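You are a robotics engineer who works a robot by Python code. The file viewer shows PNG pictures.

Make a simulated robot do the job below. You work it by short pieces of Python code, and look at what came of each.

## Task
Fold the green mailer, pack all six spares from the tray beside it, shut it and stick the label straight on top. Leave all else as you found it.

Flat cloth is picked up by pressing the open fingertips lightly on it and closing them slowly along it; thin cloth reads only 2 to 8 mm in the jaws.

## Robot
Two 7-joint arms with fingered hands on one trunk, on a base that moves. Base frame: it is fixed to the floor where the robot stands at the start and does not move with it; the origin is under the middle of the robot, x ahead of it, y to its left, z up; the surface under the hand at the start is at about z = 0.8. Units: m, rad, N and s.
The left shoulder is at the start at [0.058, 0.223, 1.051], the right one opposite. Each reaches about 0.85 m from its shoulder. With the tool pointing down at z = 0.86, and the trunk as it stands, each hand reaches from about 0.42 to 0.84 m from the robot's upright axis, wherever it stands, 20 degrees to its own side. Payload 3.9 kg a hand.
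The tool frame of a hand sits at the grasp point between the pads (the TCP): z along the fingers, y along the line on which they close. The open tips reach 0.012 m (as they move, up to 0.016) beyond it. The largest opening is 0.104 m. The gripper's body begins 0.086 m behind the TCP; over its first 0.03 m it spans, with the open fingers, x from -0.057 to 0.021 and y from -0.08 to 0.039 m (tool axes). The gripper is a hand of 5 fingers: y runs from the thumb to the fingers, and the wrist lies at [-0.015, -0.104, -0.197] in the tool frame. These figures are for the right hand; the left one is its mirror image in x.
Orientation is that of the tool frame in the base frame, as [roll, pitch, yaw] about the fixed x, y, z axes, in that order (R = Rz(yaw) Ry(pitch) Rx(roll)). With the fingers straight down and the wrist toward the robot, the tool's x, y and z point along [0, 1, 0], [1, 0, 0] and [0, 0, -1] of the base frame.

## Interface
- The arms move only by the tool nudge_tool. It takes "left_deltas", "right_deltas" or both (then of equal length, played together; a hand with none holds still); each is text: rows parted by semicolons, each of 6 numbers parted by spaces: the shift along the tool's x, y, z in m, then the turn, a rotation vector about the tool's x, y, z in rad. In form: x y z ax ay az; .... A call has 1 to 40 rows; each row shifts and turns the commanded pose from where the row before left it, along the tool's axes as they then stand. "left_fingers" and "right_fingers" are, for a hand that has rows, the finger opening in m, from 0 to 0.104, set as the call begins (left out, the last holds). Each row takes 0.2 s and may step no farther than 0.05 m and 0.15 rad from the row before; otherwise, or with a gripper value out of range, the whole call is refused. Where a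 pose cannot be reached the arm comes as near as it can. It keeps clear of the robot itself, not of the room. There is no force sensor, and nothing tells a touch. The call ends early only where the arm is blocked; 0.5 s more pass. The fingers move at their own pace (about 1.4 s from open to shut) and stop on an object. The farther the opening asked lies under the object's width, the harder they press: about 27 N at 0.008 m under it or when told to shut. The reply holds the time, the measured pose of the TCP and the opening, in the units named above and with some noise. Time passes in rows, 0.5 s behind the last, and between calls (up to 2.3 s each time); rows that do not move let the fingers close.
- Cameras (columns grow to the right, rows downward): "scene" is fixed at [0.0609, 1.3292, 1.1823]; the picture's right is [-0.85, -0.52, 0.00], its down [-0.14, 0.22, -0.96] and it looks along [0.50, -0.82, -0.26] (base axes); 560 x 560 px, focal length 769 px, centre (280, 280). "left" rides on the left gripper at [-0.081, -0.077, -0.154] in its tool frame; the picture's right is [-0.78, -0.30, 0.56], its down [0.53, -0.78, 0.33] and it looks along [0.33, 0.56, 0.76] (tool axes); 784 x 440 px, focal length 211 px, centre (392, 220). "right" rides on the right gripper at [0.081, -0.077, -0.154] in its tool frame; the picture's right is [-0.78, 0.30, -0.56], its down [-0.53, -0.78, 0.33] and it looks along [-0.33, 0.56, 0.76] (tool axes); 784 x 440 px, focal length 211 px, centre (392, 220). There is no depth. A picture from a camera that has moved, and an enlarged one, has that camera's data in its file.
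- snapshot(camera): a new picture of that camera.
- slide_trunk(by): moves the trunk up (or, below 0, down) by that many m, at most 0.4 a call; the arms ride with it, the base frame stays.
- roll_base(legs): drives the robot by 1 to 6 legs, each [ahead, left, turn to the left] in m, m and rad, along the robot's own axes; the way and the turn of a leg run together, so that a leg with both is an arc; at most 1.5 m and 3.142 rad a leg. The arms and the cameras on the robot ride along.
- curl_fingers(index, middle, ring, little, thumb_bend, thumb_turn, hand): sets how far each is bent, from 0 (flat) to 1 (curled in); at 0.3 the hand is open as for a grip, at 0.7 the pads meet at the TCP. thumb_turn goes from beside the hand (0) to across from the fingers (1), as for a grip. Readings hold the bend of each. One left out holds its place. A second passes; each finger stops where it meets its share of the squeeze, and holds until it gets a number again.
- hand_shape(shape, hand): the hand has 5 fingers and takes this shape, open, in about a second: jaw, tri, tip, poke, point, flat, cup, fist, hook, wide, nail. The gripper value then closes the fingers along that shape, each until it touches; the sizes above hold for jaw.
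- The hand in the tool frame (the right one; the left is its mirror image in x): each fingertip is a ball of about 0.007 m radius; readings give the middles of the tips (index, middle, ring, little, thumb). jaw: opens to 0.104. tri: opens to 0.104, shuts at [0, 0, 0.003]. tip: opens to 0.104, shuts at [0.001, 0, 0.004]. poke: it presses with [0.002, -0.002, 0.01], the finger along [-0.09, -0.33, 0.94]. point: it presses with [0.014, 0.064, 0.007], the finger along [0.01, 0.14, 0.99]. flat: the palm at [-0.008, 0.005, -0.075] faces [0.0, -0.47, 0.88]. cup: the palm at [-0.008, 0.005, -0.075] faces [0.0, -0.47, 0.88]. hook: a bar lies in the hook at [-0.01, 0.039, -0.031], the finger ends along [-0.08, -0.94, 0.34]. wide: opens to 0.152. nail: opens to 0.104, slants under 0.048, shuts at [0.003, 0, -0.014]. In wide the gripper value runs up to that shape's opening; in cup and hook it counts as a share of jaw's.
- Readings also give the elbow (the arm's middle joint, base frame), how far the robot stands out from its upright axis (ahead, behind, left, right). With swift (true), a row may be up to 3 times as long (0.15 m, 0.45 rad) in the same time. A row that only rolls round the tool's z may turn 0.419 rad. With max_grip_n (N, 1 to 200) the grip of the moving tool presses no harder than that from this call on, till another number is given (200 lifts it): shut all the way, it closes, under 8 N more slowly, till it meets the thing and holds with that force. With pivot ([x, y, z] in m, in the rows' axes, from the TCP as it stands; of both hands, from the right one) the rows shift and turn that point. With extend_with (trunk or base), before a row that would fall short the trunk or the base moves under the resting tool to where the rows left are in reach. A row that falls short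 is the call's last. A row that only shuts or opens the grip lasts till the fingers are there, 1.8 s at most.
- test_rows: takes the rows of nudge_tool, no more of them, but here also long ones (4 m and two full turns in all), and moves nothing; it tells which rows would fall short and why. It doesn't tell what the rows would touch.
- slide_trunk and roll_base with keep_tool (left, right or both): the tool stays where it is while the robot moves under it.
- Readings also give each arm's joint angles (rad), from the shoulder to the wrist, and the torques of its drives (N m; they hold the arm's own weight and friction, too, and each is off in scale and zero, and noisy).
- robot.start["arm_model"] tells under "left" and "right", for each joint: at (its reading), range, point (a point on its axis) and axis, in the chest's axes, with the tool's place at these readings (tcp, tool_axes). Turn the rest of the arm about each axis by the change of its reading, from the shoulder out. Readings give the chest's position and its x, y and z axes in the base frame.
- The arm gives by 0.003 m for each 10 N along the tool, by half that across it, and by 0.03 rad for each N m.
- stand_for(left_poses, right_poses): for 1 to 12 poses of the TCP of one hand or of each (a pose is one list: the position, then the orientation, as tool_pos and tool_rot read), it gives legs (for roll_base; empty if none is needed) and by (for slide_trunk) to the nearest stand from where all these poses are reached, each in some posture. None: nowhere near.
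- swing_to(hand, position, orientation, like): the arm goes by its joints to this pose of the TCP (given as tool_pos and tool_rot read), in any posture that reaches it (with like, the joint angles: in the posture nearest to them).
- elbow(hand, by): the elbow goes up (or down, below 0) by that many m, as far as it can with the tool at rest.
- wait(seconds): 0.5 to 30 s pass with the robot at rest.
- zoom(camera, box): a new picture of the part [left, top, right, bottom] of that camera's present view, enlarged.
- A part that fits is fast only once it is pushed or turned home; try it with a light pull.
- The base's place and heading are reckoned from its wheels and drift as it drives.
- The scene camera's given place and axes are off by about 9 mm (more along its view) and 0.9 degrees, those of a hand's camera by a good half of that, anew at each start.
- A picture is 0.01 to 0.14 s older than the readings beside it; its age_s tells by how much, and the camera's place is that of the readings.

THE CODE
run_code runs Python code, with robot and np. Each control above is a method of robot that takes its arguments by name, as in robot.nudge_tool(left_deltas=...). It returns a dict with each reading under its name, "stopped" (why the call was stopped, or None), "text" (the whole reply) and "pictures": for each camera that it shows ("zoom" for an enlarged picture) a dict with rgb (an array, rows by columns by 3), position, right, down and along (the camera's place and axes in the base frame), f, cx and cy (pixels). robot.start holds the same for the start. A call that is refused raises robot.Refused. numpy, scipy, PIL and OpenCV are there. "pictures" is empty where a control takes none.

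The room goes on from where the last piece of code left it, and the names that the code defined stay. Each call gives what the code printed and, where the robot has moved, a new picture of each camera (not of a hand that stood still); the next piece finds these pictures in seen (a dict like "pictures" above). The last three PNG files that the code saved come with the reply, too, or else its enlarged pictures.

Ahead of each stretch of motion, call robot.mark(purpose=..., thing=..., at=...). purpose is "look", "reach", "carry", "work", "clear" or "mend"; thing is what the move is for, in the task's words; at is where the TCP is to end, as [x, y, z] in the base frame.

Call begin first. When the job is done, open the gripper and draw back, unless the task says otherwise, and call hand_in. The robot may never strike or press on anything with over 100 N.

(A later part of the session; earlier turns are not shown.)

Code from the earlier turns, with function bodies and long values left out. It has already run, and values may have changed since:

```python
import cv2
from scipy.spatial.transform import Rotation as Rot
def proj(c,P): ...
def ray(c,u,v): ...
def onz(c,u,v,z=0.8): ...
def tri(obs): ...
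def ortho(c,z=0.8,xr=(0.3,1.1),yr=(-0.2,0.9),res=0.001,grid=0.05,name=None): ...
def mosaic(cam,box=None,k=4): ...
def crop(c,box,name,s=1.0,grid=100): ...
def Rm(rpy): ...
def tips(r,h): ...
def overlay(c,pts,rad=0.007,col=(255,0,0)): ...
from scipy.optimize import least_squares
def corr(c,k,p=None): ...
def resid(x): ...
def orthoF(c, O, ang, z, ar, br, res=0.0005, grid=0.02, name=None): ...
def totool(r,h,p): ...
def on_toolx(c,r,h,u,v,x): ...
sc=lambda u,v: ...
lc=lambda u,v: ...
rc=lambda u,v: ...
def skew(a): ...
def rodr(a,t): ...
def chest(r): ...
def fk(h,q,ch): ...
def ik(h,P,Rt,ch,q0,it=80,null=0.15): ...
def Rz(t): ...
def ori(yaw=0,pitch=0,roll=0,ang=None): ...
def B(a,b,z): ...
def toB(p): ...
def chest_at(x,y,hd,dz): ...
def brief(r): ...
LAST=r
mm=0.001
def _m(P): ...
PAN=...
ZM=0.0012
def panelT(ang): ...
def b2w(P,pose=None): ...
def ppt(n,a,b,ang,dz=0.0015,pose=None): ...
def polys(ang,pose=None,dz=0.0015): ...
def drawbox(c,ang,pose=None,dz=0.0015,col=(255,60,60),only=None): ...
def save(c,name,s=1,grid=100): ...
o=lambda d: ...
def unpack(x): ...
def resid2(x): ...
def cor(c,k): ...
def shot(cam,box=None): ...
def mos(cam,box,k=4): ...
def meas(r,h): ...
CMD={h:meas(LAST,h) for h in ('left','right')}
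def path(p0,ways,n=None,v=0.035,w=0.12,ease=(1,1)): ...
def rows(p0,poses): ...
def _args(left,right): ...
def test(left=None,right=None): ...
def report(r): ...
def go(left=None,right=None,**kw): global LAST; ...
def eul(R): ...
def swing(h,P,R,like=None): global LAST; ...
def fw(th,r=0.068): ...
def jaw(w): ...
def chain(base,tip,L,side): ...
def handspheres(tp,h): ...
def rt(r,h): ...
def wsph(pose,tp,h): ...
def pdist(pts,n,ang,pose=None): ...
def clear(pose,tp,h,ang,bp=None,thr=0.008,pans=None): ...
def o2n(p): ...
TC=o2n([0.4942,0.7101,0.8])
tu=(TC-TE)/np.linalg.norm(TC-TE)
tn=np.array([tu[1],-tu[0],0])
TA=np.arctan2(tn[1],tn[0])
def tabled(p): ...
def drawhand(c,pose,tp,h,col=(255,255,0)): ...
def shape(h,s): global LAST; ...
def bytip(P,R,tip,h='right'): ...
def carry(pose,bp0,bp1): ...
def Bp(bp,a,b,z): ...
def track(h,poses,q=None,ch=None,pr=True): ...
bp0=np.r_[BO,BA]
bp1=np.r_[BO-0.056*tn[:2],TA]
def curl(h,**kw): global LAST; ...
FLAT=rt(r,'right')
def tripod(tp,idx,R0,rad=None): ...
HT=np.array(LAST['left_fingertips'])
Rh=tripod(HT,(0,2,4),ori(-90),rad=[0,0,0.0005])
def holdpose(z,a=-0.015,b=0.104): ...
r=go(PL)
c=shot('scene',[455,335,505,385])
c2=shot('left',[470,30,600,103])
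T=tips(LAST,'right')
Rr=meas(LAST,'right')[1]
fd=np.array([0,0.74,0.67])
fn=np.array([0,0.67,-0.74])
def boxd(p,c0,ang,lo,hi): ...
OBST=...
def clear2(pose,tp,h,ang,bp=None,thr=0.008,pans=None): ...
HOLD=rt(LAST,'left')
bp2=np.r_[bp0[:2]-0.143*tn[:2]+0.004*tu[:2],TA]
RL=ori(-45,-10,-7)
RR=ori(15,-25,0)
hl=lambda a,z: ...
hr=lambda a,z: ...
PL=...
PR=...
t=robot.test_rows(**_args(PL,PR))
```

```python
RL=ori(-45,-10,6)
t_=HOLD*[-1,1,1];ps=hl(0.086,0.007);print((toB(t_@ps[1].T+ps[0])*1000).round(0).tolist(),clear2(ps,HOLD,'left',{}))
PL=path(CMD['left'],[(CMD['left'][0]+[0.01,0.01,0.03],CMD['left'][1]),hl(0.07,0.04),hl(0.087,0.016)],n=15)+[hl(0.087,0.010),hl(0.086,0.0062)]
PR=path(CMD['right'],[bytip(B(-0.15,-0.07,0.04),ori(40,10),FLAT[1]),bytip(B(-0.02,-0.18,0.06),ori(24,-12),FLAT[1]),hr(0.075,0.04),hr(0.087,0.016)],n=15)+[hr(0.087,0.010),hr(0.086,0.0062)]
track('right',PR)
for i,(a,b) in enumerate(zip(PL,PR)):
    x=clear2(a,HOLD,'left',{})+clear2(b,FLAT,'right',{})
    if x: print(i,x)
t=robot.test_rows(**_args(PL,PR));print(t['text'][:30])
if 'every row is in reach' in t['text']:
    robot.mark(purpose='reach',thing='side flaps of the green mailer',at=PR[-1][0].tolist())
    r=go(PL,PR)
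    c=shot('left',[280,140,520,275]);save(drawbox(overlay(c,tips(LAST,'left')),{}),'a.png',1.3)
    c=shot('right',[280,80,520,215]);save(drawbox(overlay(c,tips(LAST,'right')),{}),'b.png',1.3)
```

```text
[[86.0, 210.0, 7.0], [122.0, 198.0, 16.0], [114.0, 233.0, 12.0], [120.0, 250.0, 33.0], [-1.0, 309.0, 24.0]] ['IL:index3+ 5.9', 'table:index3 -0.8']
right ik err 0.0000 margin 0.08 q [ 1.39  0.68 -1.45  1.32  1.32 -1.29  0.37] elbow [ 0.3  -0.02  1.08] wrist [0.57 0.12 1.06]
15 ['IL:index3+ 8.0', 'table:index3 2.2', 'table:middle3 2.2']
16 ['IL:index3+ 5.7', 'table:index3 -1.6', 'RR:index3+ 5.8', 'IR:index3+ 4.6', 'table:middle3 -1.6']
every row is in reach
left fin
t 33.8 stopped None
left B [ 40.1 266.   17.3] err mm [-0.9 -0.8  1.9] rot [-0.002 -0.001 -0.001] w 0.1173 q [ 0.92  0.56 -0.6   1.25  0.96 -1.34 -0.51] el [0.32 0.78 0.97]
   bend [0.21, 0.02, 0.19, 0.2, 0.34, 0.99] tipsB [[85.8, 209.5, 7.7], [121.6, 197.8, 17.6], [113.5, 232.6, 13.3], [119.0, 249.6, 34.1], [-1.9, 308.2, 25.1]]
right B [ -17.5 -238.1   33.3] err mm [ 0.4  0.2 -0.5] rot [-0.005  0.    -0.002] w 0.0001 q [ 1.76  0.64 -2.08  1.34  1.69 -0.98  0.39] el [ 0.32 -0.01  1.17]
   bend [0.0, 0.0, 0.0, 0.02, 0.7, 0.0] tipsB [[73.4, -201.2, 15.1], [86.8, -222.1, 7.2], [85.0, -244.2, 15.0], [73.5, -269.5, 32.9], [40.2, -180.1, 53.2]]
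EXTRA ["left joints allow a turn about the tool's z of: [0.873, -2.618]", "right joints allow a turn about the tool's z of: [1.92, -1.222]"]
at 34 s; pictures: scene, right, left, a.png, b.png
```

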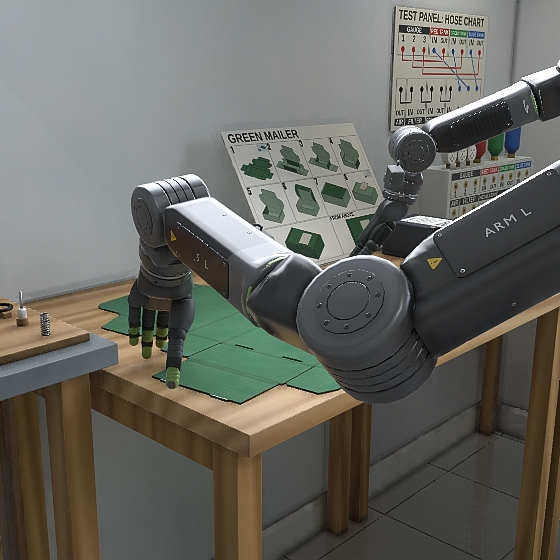

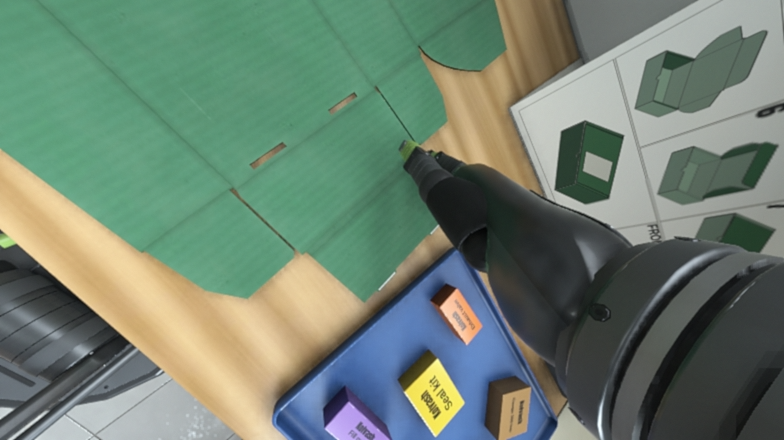

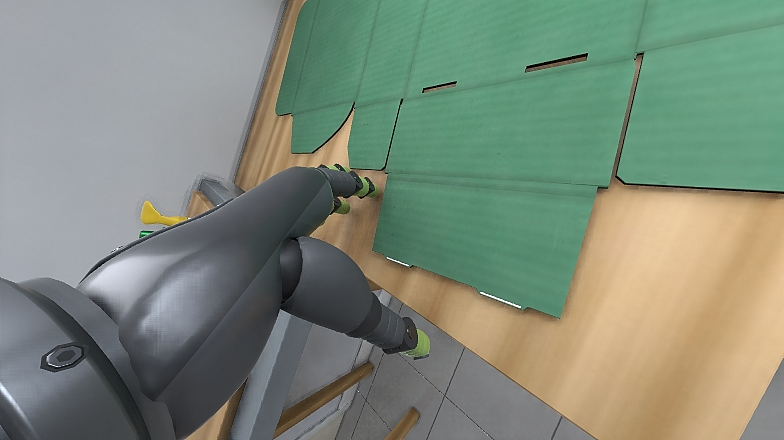

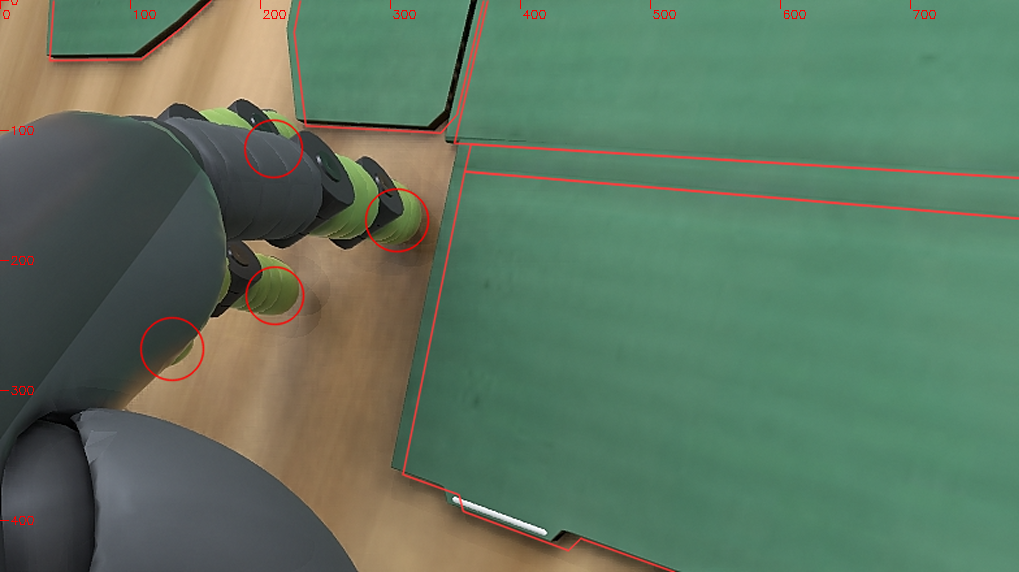

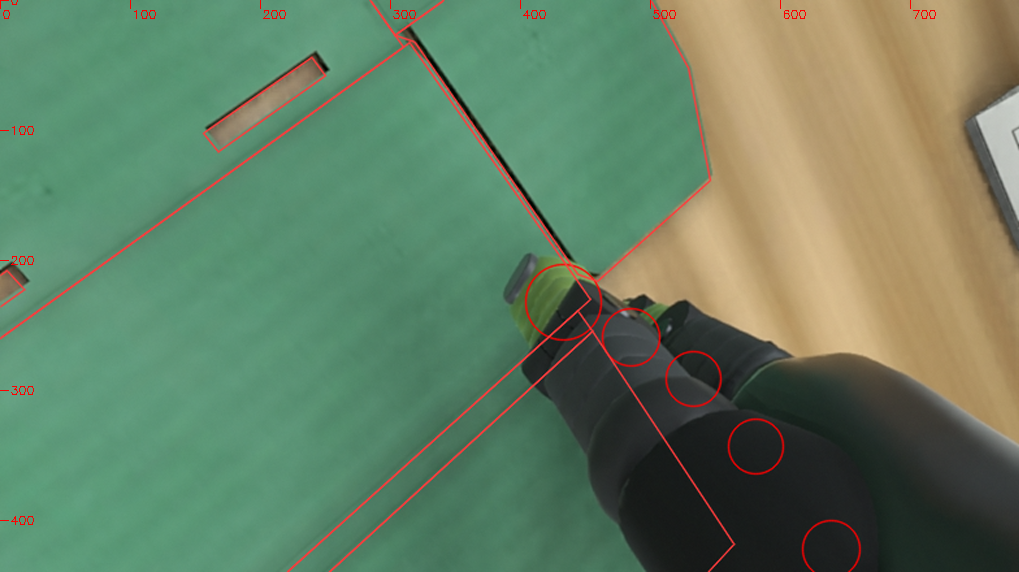

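```python
HL0=hl(0.081,0.0060);HR0=hr(0.079,0.0058)
def pullposes(ss):
    return [carry(HL0,bp0,bp0+(bp2-bp0)*s) for s in ss],[carry(HR0,bp0,bp0+(bp2-bp0)*s) for s in ss]
PL,PR=pullposes([0,0.04,0.1,0.16,0.2])
robot.mark(purpose='carry',thing='green mailer',at=pullposes([1])[1][0][0].tolist())
bp=bp0+(bp2-bp0)*0.2;BO,BA=bp[:2].copy(),bp[2]
r=go(PL,PR)
save(drawbox(shot('left'),{}),'a.png',1.3);save(drawbox(shot('right'),{}),'b.png',1.3)
```

```text
t 35.3 stopped None
left B [ 36.3 267.   18.3] err mm [0.2 0.3 3.1] rot [-0.006  0.001 -0.007] w 0.1141 q [ 0.85  0.61 -0.58  1.36  0.98 -1.35 -0.5 ] el [0.31 0.8  0.97]
   bend [0.23, 0.02, 0.19, 0.2, 0.34, 0.99] tipsB [[78.3, 213.9, 8.1], [118.1, 199.3, 19.1], [109.9, 234.0, 14.8], [115.1, 251.1, 35.5], [-6.0, 309.0, 25.8]]
right B [ -23.  -237.8   32.4] err mm [ 1.9  0.6 -1. ] rot [-0.009 -0.001 -0.003] w 0.0001 q [ 1.8   0.72 -2.14  1.55  1.59 -0.94  0.58] el [ 0.3  -0.03  1.19]
   bend [0.0, 0.0, 0.0, 0.02, 0.7, 0.0] tipsB [[67.9, -200.7, 14.6], [79.1, -220.2, 3.9], [79.5, -243.8, 14.5], [68.0, -269.0, 32.3], [34.6, -179.7, 52.5]]
EXTRA ["left joints allow a turn about the tool's z of: [1.047, -2.967]", "right joints allow a turn about the tool's z of: [2.269, -1.571]"]
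at 35 s; pictures: scene, right, left, a.png, b.png
```

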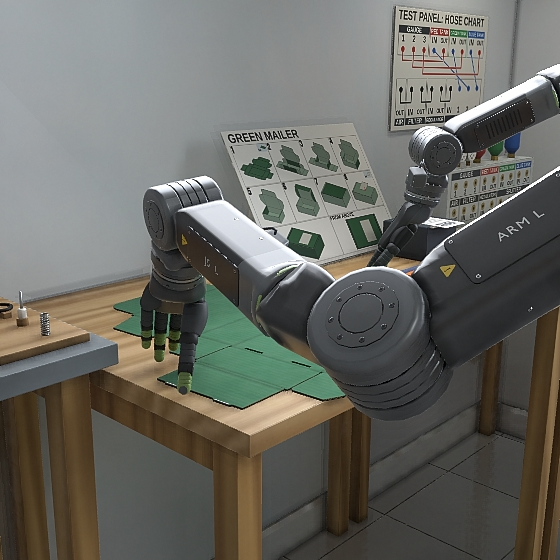

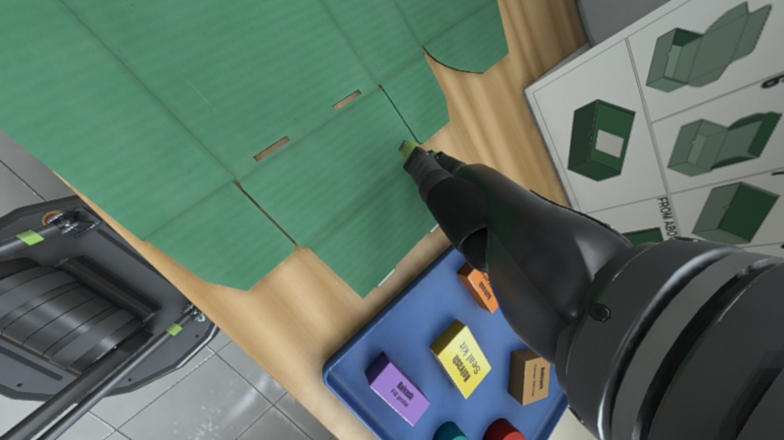

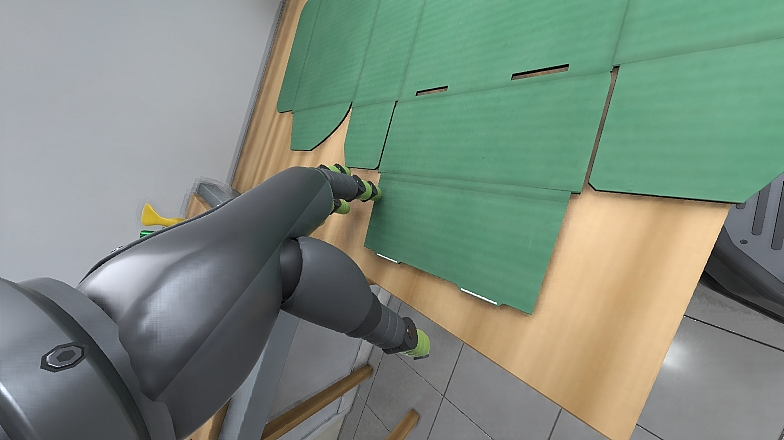

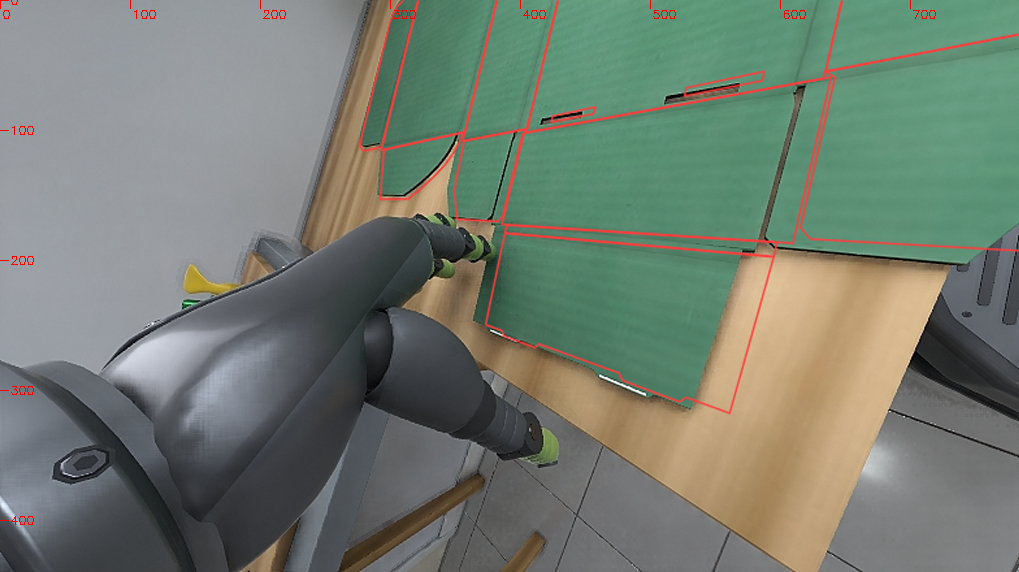

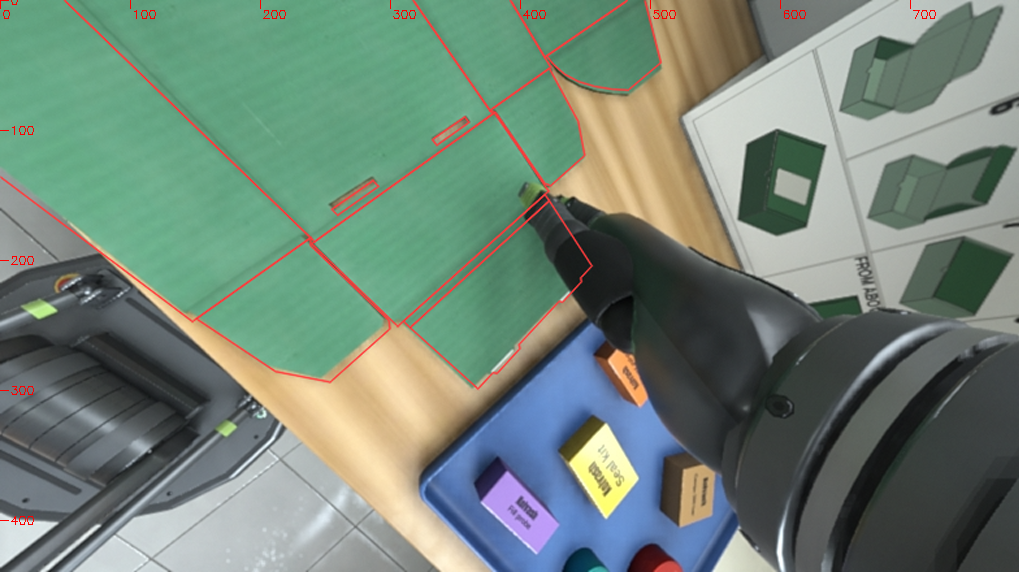

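```python
c=shot('left',[330,160,430,216]);save(overlay(c,tips(LAST,'left')),'a.png',1.5)
c=shot('scene',[110,320,210,420]);save(drawbox(overlay(c,tips(LAST,'left')),{}),'b.png',1.8)
```

```text
at 35 s; pictures: a.png, b.png
```

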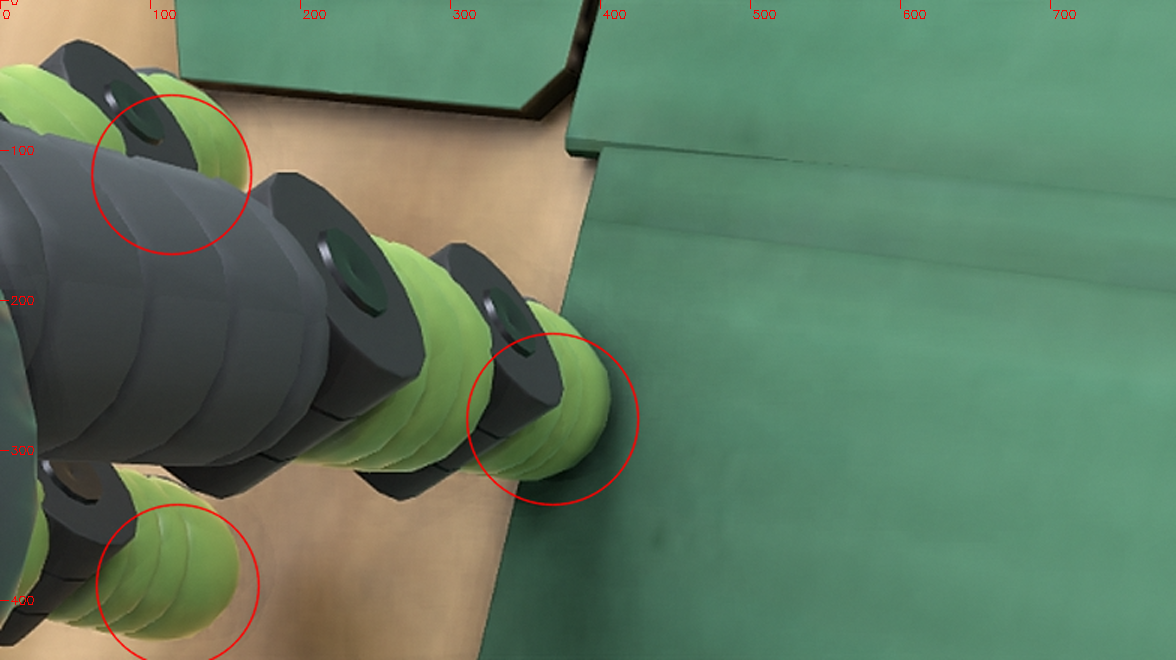

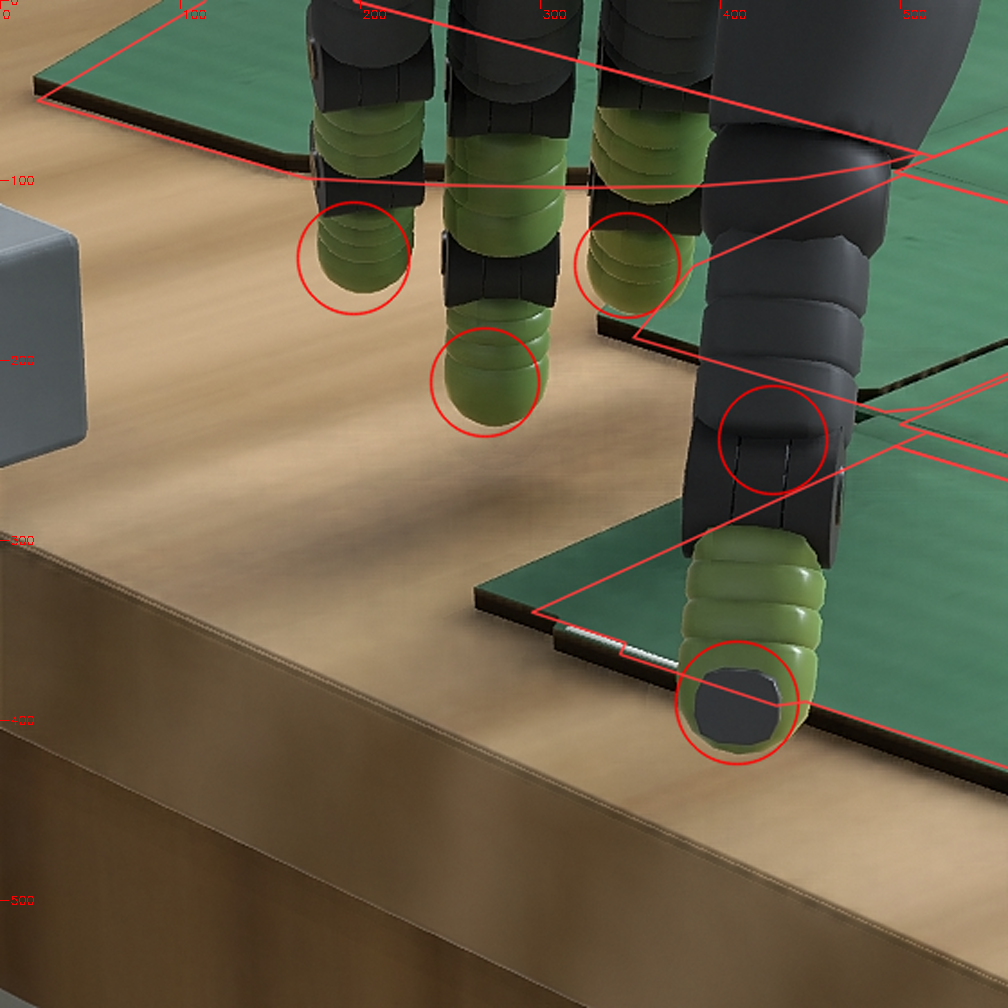

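```python
from scipy.ndimage import map_coordinates
def greenness(rgb):
    f=rgb.astype(np.float32)+4;R,G,Bc=f[...,0],f[...,1],f[...,2]
    g=(G-R)/(G+R)
    m=(g>0.10)&(G>32)&(Bc>R*0.92)&(G>Bc*1.05)
    return m.astype(np.float32)
EDG=[]
for n,(par,hg,P) in PAN.items():
    P=np.array(P,float);area=np.sum(P[:,0]*np.roll(P[:,1],-1)-np.roll(P[:,0],-1)*P[:,1])
    for p,q in zip(P,np.roll(P,-1,0)):
        L=np.linalg.norm(q-p)
        if L<8: continue
        t=(q-p)/L;no=np.array([t[1],-t[0]])*np.sign(area)
        for s in np.arange(3,L-2,5): EDG.append((n,p+t*s,t,no))
EN=np.array([e[0] for e in EDG]);EP=np.array([e[1] for e in EDG])*mm;ET=np.array([e[2] for e in EDG]);EO=np.array([e[3] for e in EDG])
def fullT(bp):
    # bp: x,y,heading[,tilt about the table edge (deg, back up)]
    R=Rz(bp[2]);t=np.array([bp[0],bp[1],0.8])
    if len(bp)>3:
        Q=rodr(tu,-np.radians(bp[3]));R=Q@R;t=Q@(t-TC)+TC
    return R,t
def b2w(P,pose=None):
    R,t=fullT(np.r_[BO,BA] if pose is None else pose);return np.asarray(P)@R.T+t
def epts(c,ang,bp):
    T=panelT(ang);Rw,tw=fullT(bp);P=np.zeros((len(EN),3));Tn=P.copy();On=P.copy();face=np.zeros(len(EN))
    for n in PAN:
        i=EN==n
        if not i.any(): continue
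        R=Rw@T[n][0];t=Rw@T[n][1]+tw
        m=np.c_[EP[i],np.full(i.sum(),ZM+0.0003)]@R.T+t
        v=c['position']-m;cs=(v@R[:,2])/np.linalg.norm(v,axis=1)
        P[i]=m+np.sign(cs)[:,None]*0.0015*R[:,2];Tn[i]=ET[i]@R[:,:2].T;On[i]=EO[i]@R[:,:2].T;face[i]=np.abs(cs)
    return P,Tn,On,face
def fit(cams,ang,bp,free,rng=(14,8,4,3),pans=None,pr=True):
    ang=dict(ang);bp=np.array(bp,float);keys={'x':0,'y':1,'th':2,'tilt':3}
    def unp(x):
        a=dict(ang);b=bp.copy()
        for k,v in zip(free,x):
            if k in keys: b[keys[k]]=v
            else: a[k]=v
        return a,b
    x=np.array([bp[keys[k]] if k in keys else ang.get(k,0) for k in free],float);x00=x.copy()
    xs=np.array([0.002 if k in('x','y') else 0.01 if k=='th' else 1.5 for k in free])
    masks=[cv2.GaussianBlur(greenness(c['rgb']),(0,0),0.8) for c in cams]
    for rg in rng:
        a,b=unp(x);obs=[]
        for c,M in zip(cams,masks):
            P,Tn,On,face=epts(c,a,b);z=(P-c['position'])@c['along'];ok=(z>0.04)&(face>0.08)
            if pans: ok&=np.isin(EN,pans)
            u=proj(c,P);t=proj(c,P+Tn*0.001)-u;o=proj(c,P+On*0.001)-u
            nn=np.stack([t[:,1],-t[:,0]],1);nn/=np.linalg.norm(nn,axis=1)[:,None]+1e-9;nn*=np.sign((nn*o).sum(1))[:,None]
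            sc=c['f']/np.maximum(z,0.04)*0.001;ss=np.linspace(-1,1,81)
            idx=[];U=[]
            H,W=M.shape
            for i in np.where(ok&(u[:,0]>3)&(u[:,0]<W-3)&(u[:,1]>3)&(u[:,1]<H-3))[0]:
                Lr=max(rg*sc[i],4);q=u[i]+nn[i]*(ss*Lr)[:,None]
                v=map_coordinates(M,[q[:,1]-0.5,q[:,0]-0.5],order=1,mode='nearest')
                j=np.where((v[:-1]>=0.5)&(v[1:]<0.5))[0]
                if len(j)==0: continue
                j=j[np.abs(j-40).argmin()];f_=(v[j]-0.5)/(v[j]-v[j+1]);idx.append(i);U.append(q[j]+(q[j+1]-q[j])*f_)
            idx=np.array(idx,int);obs.append((c,idx,np.array(U).reshape(-1,2),nn[idx],sc[idx]))
        def rs(x):
            a,b=unp(x);r=[((proj(c,epts(c,a,b)[0][i])-U)*nn).sum(1)/sc for c,i,U,nn,sc in obs]
            return np.concatenate(r+[(x-x00)/xs*0.02])
        s=least_squares(rs,x,x_scale=xs,loss='cauchy',f_scale=max(0.7,rg/5),max_nfev=30);x=s.x
    a,b=unp(x);r=s.fun[:-len(x)]
    if pr: print('fit',{k:round(float(v),4 if k in keys else 1) for k,v in zip(free,x)},'n',len(r),'inl',int((np.abs(r)<1).sum()),'med',np.median(np.abs(r)).round(2))
    return a,b
def setbp(b):
    global BO,BA
    BO,BA=np.array(b[:2]),float(b[2])
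def edgeinfo(b):
    O=np.r_[b[:2],0.8];print('centre depth %.1f lateral %.1f turn vs table %.1f'%((O-TC)@tn*1000,(O-TC)@tu*1000,np.degrees(b[2]-TA)))
cl,cr,cs=mos('left',None,2),mos('right',None,2),shot('scene',[90,240,370,520])
for cams in ([cl],[cr],[cs],[cl,cr,cs]):
    a,b=fit(cams,{},bp,['x','y','th']);edgeinfo(b)
bpc=b.copy();print(bp)
save(drawbox(cl,{},b),'a.png',0.8)
```

```text
fit {'x': 0.582, 'y': 0.3866, 'th': -0.1084} n 229 inl 193 med 0.32
centre depth 149.3 lateral -293.3 turn vs table 5.7
fit {'x': 0.5807, 'y': 0.3865, 'th': -0.1049} n 169 inl 141 med 0.21
centre depth 148.1 lateral -293.7 turn vs table 5.9
fit {'x': 0.5804, 'y': 0.3855, 'th': -0.1063} n 138 inl 102 med 0.32
centre depth 148.0 lateral -294.8 turn vs table 5.8
fit {'x': 0.5815, 'y': 0.3866, 'th': -0.1092} n 537 inl 428 med 0.51
centre depth 148.9 lateral -293.5 turn vs table 5.6
[ 0.5768  0.3847 -0.0784]
at 35 s; pictures: a.png
```

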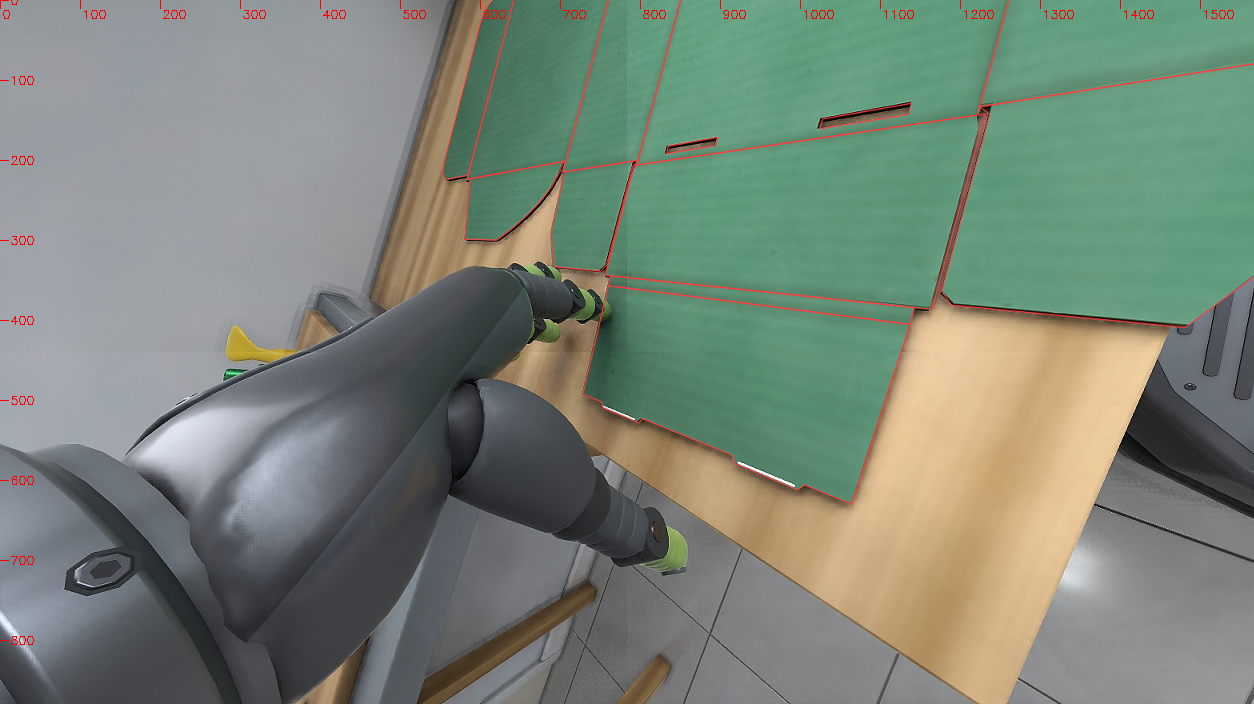

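```python
bpc=np.array([0.581,0.3864,-0.107]);setbp(bpc)
RL=CMD['left'][1];RR=CMD['right'][1]
print(toB(CMD['left'][0]+RL@(HOLD[0]*[-1,1,1]))*1000,toB(CMD['right'][0]+RR@FLAT[1])*1000)
hl=lambda a,z:bytip(B(a,0.213,z),RL,HOLD[0],'left')
PL=[hl(0.073,0.010),hl(0.082,0.011),hl(0.086,0.007),hl(0.085,0.0035),hl(0.081,0.0033)]
robot.mark(purpose='mend',thing='left side flap of the green mailer',at=PL[-1][0].tolist())
r=go(PL)
HL0=CMD['left'];HR0=(CMD['right'][0]+[0,0,-0.0005],CMD['right'][1])
def pullposes(ss):
    return [carry(HL0,bpc,bpc+(bp2-bpc)*s) for s in ss],[carry(HR0,bpc,bpc+(bp2-bpc)*s) for s in ss]
PL,PR=pullposes([0.03,0.09,0.17,0.25,0.32])
robot.mark(purpose='carry',thing='green mailer',at=pullposes([1])[1][0][0].tolist())
bp=bpc+(bp2-bpc)*0.32;setbp(bp)
r=go(PL,PR)
cl,cr=shot('left'),shot('right')
a,b=fit([cl,cr],{},bp,['x','y','th']);edgeinfo(b);edgeinfo(bp)
```

```text
[ 70.9782 210.1307   6.    ] [  81.3194 -221.7501    5.8   ]
t 36.9 stopped None
left B [ 34.3 266.5  14.6] err mm [-0.1 -1.9  2.1] rot [-0.004 -0.001 -0.007] w 0.118 q [ 0.88  0.59 -0.59  1.3   0.98 -1.34 -0.52] el [0.31 0.79 0.97]
   bend [0.2, 0.02, 0.19, 0.2, 0.34, 0.99] tipsB [[81.9, 211.7, 5.3], [118.1, 201.2, 15.2], [108.8, 235.6, 10.9], [113.7, 252.9, 31.6], [-8.2, 306.8, 23.6]]
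right B [ -20.5 -240.3   32. ] err mm [ 1.7  0.8 -1.4] rot [-0.004 -0.002 -0.004] w 0.0001 q [ 1.8   0.71 -2.13  1.55  1.6  -0.94  0.58] el [ 0.3  -0.03  1.18]
   bend [0.0, 0.0, 0.0, 0.05, 0.7, 0.0] tipsB [[69.2, -200.4, 13.7], [83.3, -218.7, 5.4], [82.2, -243.1, 13.6], [70.7, -268.8, 30.0], [35.5, -180.4, 51.8]]
EXTRA ["left joints allow a turn about the tool's z of: [1.047, -2.793]"]
t 38.4 stopped None
left B [ 35.7 266.3  15.4] err mm [ 1.3 -2.1  2.9] rot [-0.006  0.    -0.009] w 0.1162 q [ 0.8   0.65 -0.56  1.44  1.   -1.35 -0.51] el [0.29 0.81 0.96]
   bend [0.21, 0.02, 0.19, 0.2, 0.34, 0.99] tipsB [[81.9, 212.7, 6.0], [119.6, 201.2, 16.2], [110.3, 235.6, 11.9], [115.0, 252.8, 32.6], [-7.7, 306.7, 23.3]]
right B [ -22.1 -239.1   33.3] err mm [-0.   2.   0.4] rot [-0.006  0.004 -0.002] w 0.0001 q [ 1.84  0.79 -2.16  1.76  1.48 -0.95  0.78] el [ 0.28 -0.04  1.19]
   bend [0.0, 0.0, 0.0, 0.03, 0.7, 0.0] tipsB [[67.8, -199.6, 15.2], [81.5, -219.1, 7.6], [80.5, -242.4, 15.0], [70.1, -267.2, 32.8], [34.1, -179.6, 53.4]]
EXTRA ["left joints allow a turn about the tool's z of: [1.396, -3.316]", "right joints allow a turn about the tool's z of: [2.443, -2.094]"]
fit {'x': 0.5469, 'y': 0.3923, 'th': -0.1482} n 348 inl 201 med 0.89
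centre depth 113.8 lateral -295.0 turn vs table 3.4
centre depth 110.6 lateral -293.5 turn vs table 3.9
at 38 s; pictures: scene, right, left
```

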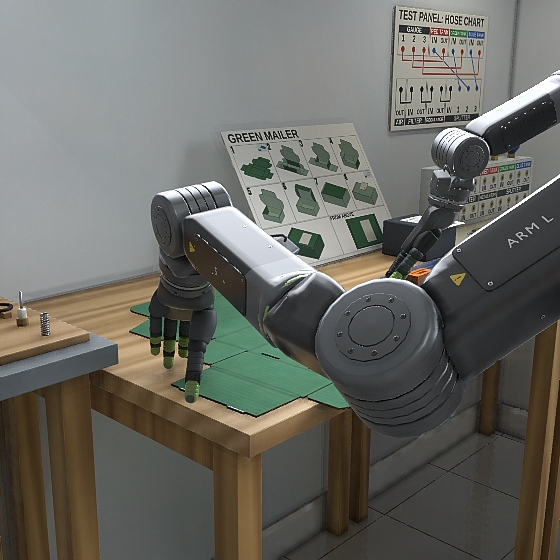

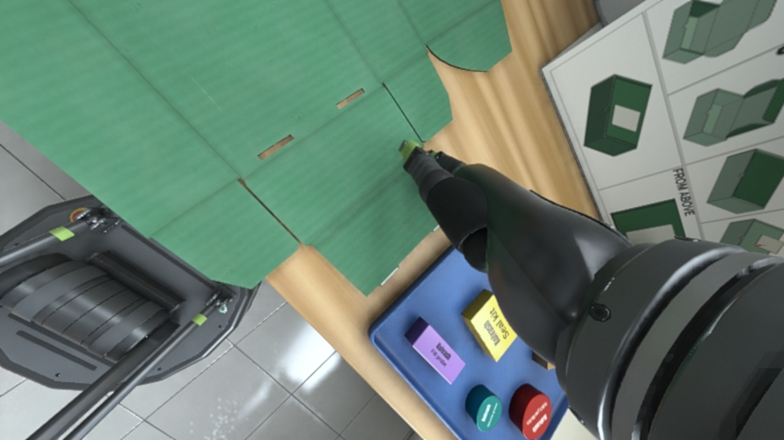

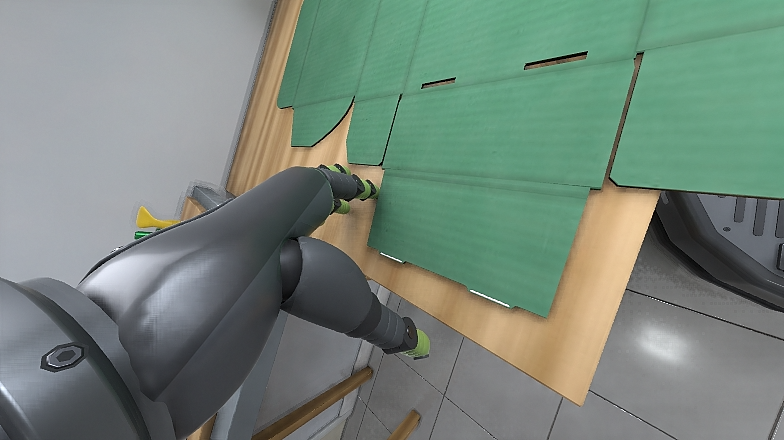

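```python
bp2b=bp2+np.r_[-0.003*tn[:2],0.006]
def pullposes(ss):
    return [carry(HL0,bpc,bpc+(bp2b-bpc)*s) for s in ss],[carry(HR0,bpc,bpc+(bp2b-bpc)*s) for s in ss]
PL,PR=pullposes([0.37,0.45,0.55,0.65,0.75,0.85,0.93,0.98,1.0])
t=robot.test_rows(**_args(PL,PR));print(t['text'][:30])
setbp(bp2)
r=go(PL,PR)
cl,cr,cs=mos('left',None,2),mos('right',None,2),shot('scene',[90,240,370,520])
for cams in ([cl],[cr],[cs],[cl,cr,cs]):
    a,b=fit(cams,{},bp2,['x','y','th'],pans=[n for n in PAN if n not in('F','eFL','eFR')]);edgeinfo(b)
a,b=fit([cl,cr,cs],{},b,['F'])
bpc=b.copy();setbp(b)
save(drawbox(cr,a,b),'a.png',0.8)
```

```text
every row is in reach
left fin
t 41.6 stopped None
left B [ 31.  267.8  15.2] err mm [ 1.2 -0.8  2.7] rot [-0.003 -0.004 -0.007] w 0.1194 q [ 0.63  0.8  -0.51  1.7   1.08 -1.36 -0.47] el [0.24 0.85 0.96]
   bend [0.18, 0.02, 0.19, 0.2, 0.33, 0.99] tipsB [[77.5, 210.3, 6.5], [115.2, 203.0, 15.7], [105.7, 237.4, 11.3], [110.4, 254.7, 32.0], [-12.6, 308.0, 23.3]]
right B [ -24.  -240.8   33.3] err mm [-0.3  0.4  0.4] rot [-0.003 -0.003  0.001] w 0.0001 q [ 1.82  0.93 -2.14  2.14  1.23 -1.06  1.14] el [ 0.25 -0.08  1.18]
   bend [0.0, 0.01, 0.0, 0.03, 0.7, 0.0] tipsB [[65.6, -200.9, 14.8], [78.9, -221.5, 6.3], [78.6, -243.6, 14.9], [68.4, -268.4, 33.0], [31.9, -180.8, 52.9]]
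EXTRA ["left joints allow a turn about the tool's z of: [2.793, -2.793]", "right joints allow a turn about the tool's z of: [2.443, -3.665]"]
fit {'x': 0.4651, 'y': 0.4134, 'th': -0.2087} n 203 inl 155 med 0.33
centre depth 29.5 lateral -291.2 turn vs table -0.1
fit {'x': 0.4633, 'y': 0.4129, 'th': -0.2039} n 113 inl 100 med 0.21
centre depth 27.8 lateral -292.0 turn vs table 0.2
fit {'x': 0.4643, 'y': 0.4123, 'th': -0.2057} n 96 inl 77 med 0.26
centre depth 28.9 lateral -292.4 turn vs table 0.1
fit {'x': 0.4647, 'y': 0.4135, 'th': -0.2098} n 408 inl 329 med 0.42
centre depth 29.0 lateral -291.2 turn vs table -0.1
fit {'F': 3.3} n 482 inl 387 med 0.41
at 42 s; pictures: scene, right, left, a.png
```

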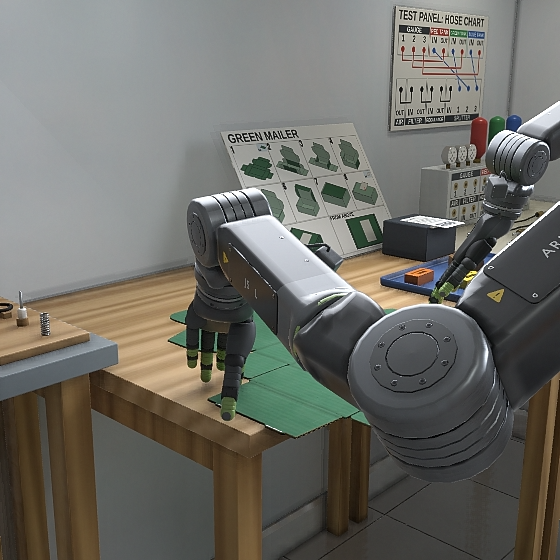

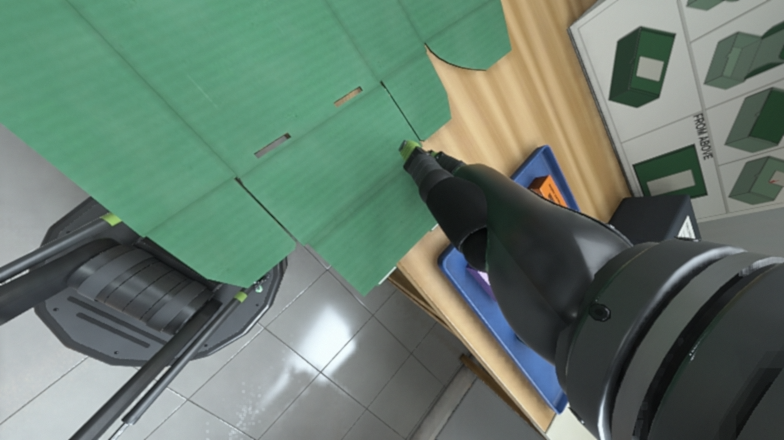

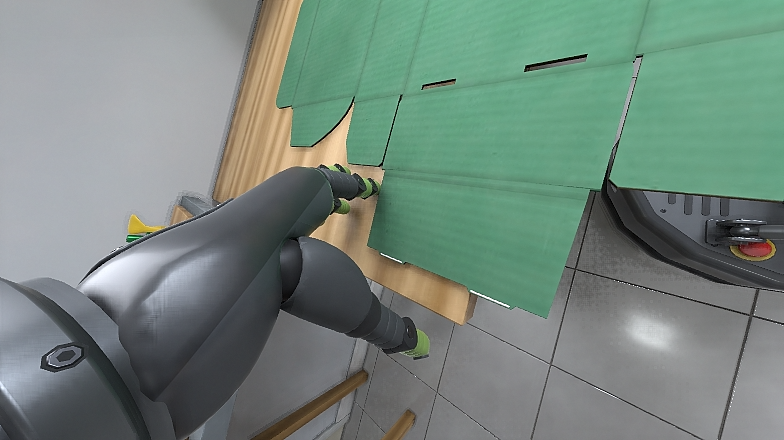

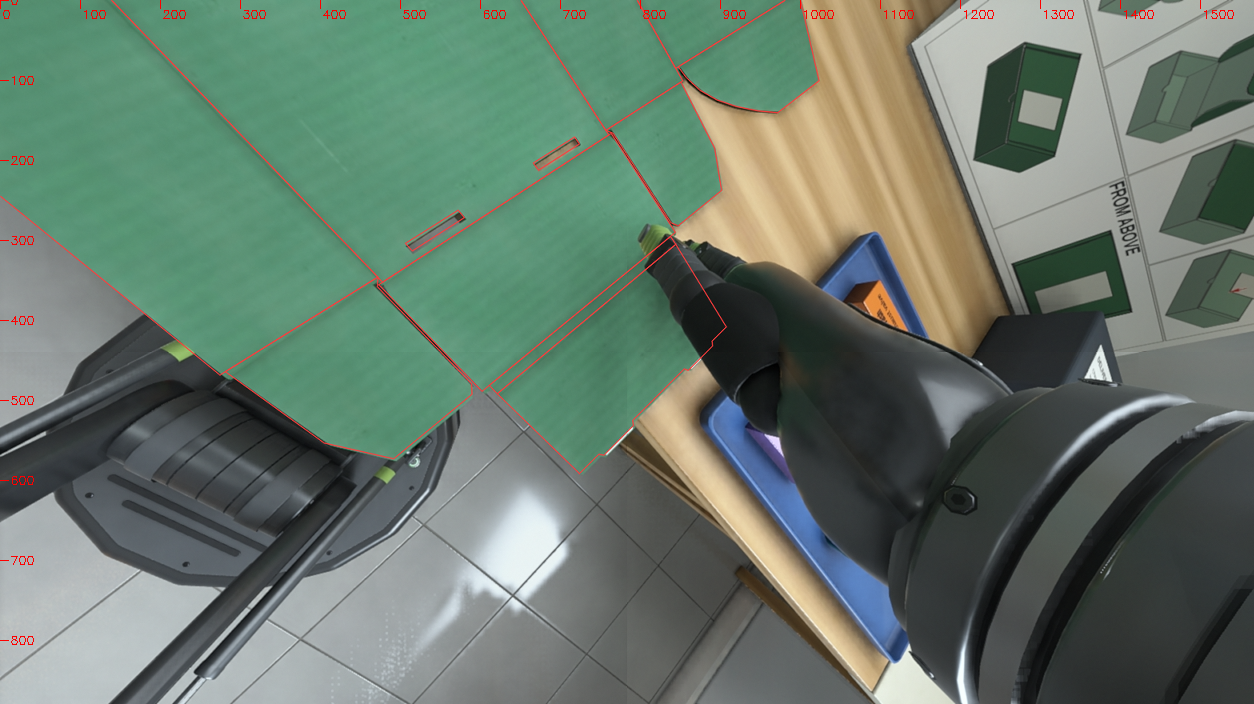

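```python
setbp([0.4643,0.413,-0.207]);bpc=np.r_[BO,BA];ANG={'F':3}
HT=HOLD*[-1,1,1]
Rh=tripod(HT,(0,2,4),ori(-55),rad=[0,0,0.0005])
def holdpose(z,a=-0.063,b=0.075): return (B(a,b,z)-Rh@HT[4],Rh)
print((toB(HT@Rh.T+holdpose(0.0065)[0])*1000).round())
PL=path(CMD['left'],[(CMD['left'][0]+[0.006,-0.002,0.025],CMD['left'][1]),holdpose(0.035,-0.05,0.10),holdpose(0.017)],n=10)+[holdpose(0.011),holdpose(0.008),holdpose(0.007)]
RW=ori(72,10,0)
PR=path(CMD['right'],[(CMD['right'][0]+[0.006,0,0.025],CMD['right'][1]),bytip(B(0.215,-0.195,0.03),RW,FLAT[1])],n=13)
track('left',PL);track('right',PR)
for i,(a,b) in enumerate(zip(PL,PR)):
    x=clear2(a,HOLD,'left',ANG)+clear2(b,FLAT,'right',ANG)
    if x: print(i,x)
def tilted(pose,al):
    Q=rodr(tu,-np.radians(al));return (Q@(pose[0]-TC)+TC,Q@pose[1])
HP=holdpose(0.007)
PT=[tilted(HP,x) for x in (1.5,4.5,8,11,13.5,15)]
print(toB(PT[-1][0]),'R clear when tilted',clear2(PR[-1],FLAT,'right',ANG,np.r_[bpc,15]))
def pdist(pts,n,ang,pose=None):
    R,t=panelT(ang)[n];Rw,tw=fullT(np.r_[BO,BA] if pose is None else pose)
    q=((pts-tw)@Rw-t)@R
    P=np.array(PAN[n][2])*mm;a=P;b=np.roll(P,-1,0);ab=b-a
    x=q[:,None,:2]-a[None];s=np.clip((x*ab).sum(-1)/(ab*ab).sum(-1),0,1);de=np.linalg.norm(x-s[...,None]*ab,axis=-1).min(1)
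    yy=q[:,1:2];cr=((a[:,1]>yy)!=(b[:,1]>yy))&(q[:,0:1]<ab[:,0]*(yy-a[:,1])/np.where(ab[:,1]==0,1e-9,ab[:,1])+a[:,0])
    de[cr.sum(1)%2==1]=0
    dz=np.maximum(np.abs(q[:,2]-ZM)-0.0015,0)
    return np.hypot(de,dz),np.sign(q[:,2]-ZM)
for al in (0,5,10,15): print(al,clear2(PR[-1],FLAT,'right',ANG,np.r_[bpc,al]),clear2(tilted(HP,al),HOLD,'left',ANG,np.r_[bpc,al]))
t=robot.test_rows(**_args(PL+PT,PR));print(t['text'][:200])
```

```text
[[  7. -38.   6.]
 [ 41. -53.  16.]
 [ 39. -19.   6.]
 [ 48.   0.  23.]
 [-63.  75.   6.]]
left ik err 0.0000 margin 0.53 q [ 0.81  0.65 -1.03  1.97  1.03 -1.18 -0.01] elbow [0.29 0.8  0.96] wrist [0.43 0.54 1.01]
right ik err 0.0000 margin 0.37 q [ 1.    0.89 -1.1   1.21  1.98 -0.94 -1.17] elbow [ 0.22 -0.07  1.03] wrist [ 0.52 -0.03  0.97]
9 ['base:index3+ 6.0']
10 ['base:index3+ 0.0', 'F:thumb3+ 7.6', 'table:index3 2.7']
11 ['base:index3+ -3.0', 'F:thumb3+ 6.2', 'table:index3 -0.3']
12 ['base:index3+ -4.0', 'F:thumb3+ 5.9', 'table:index3 -1.3']
[-0.03    0.0259  0.006 ] R clear when tilted []
0 [] ['base:index3+ -4.0', 'F:thumb3+ 5.9', 'table:index3 -1.3']
5 [] ['base:ring3+ -4.0', 'F:thumb3+ 5.9', 'table:index3 1.8']
10 [] ['base:index3+ -4.0', 'F:thumb3+ 5.9', 'table:index3 4.8']
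15 [] ['base:index3+ -4.0', 'F:thumb3+ 5.9', 'table:index3 7.7']
every row is in reach
left fingertips at the last pose, as now bent (base frame): [[0.459, 0.371, 0.818], [0.488, 0.352, 0.837], [0.495, 0.386, 0.826], [0.503, 0.403, 0.846], [0.418, 0.498, 0.801]]
ri
at 42 s; pictures: scene
```

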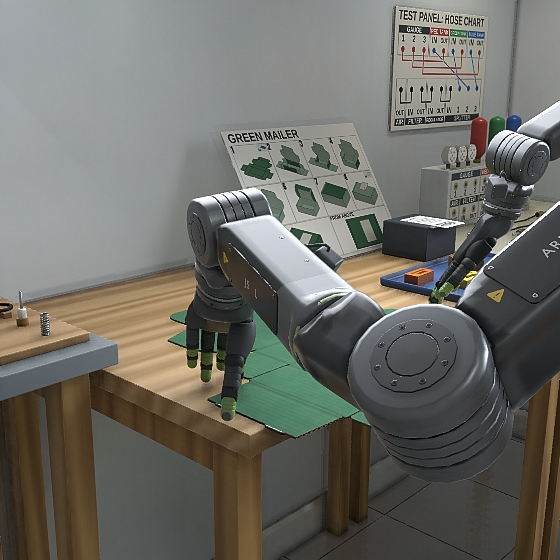

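```python
robot.mark(purpose='work',thing='floor of the green mailer',at=PT[-1][0].tolist())
r=go(PL+PT,PR)
cl,cr,cs=mos('left',None,2),mos('right',None,2),shot('scene',[90,200,400,510])
a,b=fit([cl,cr,cs],ANG,np.r_[bpc,15],['tilt','K','L'],rng=(25,14,8,4,3))
save(drawbox(cr,a,b),'a.png',0.8);save(drawbox(cs,a,b),'b.png',1.6)
```

```text
t 46.6 stopped None
left B [-29.2  23.6   9.8] err mm [ 0.9 -2.3  3.8] rot [ 0.004 -0.005  0.001] w 0.1183 q [ 0.47  0.56 -0.74  2.14  0.7  -1.22 -0.17] el [0.22 0.78 0.89]
   bend [0.2, 0.02, 0.2, 0.2, 0.34, 0.99] tipsB [[5.4, -41.5, 18.4], [35.7, -55.7, 37.8], [34.7, -19.9, 27.5], [40.1, -2.1, 46.0], [-62.8, 72.9, 3.5]]
right B [ 175.  -288.6   -5.6] err mm [ 1.9 -0.5  1.8] rot [-0.001  0.004 -0.003] w 0.0001 q [ 1.32  0.93 -1.66  1.21  2.38 -0.78 -1.34] el [ 0.24 -0.07  1.08]
   bend [0.0, 0.01, 0.0, 0.03, 0.7, 0.0] tipsB [[191.3, -198.9, 35.1], [214.3, -197.3, 27.3], [233.7, -212.5, 34.8], [246.1, -242.0, 39.8], [150.4, -231.5, 51.3]]
EXTRA ["left joints allow a turn about the tool's z of: [3.665, -1.745]", "right joints allow a turn about the tool's z of: [0.524, -1.222]"]
fit {'tilt': 9.4498, 'K': -2.6, 'L': 13.7} n 533 inl 303 med 0.82
at 47 s; pictures: scene, right, left, a.png, b.png
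```

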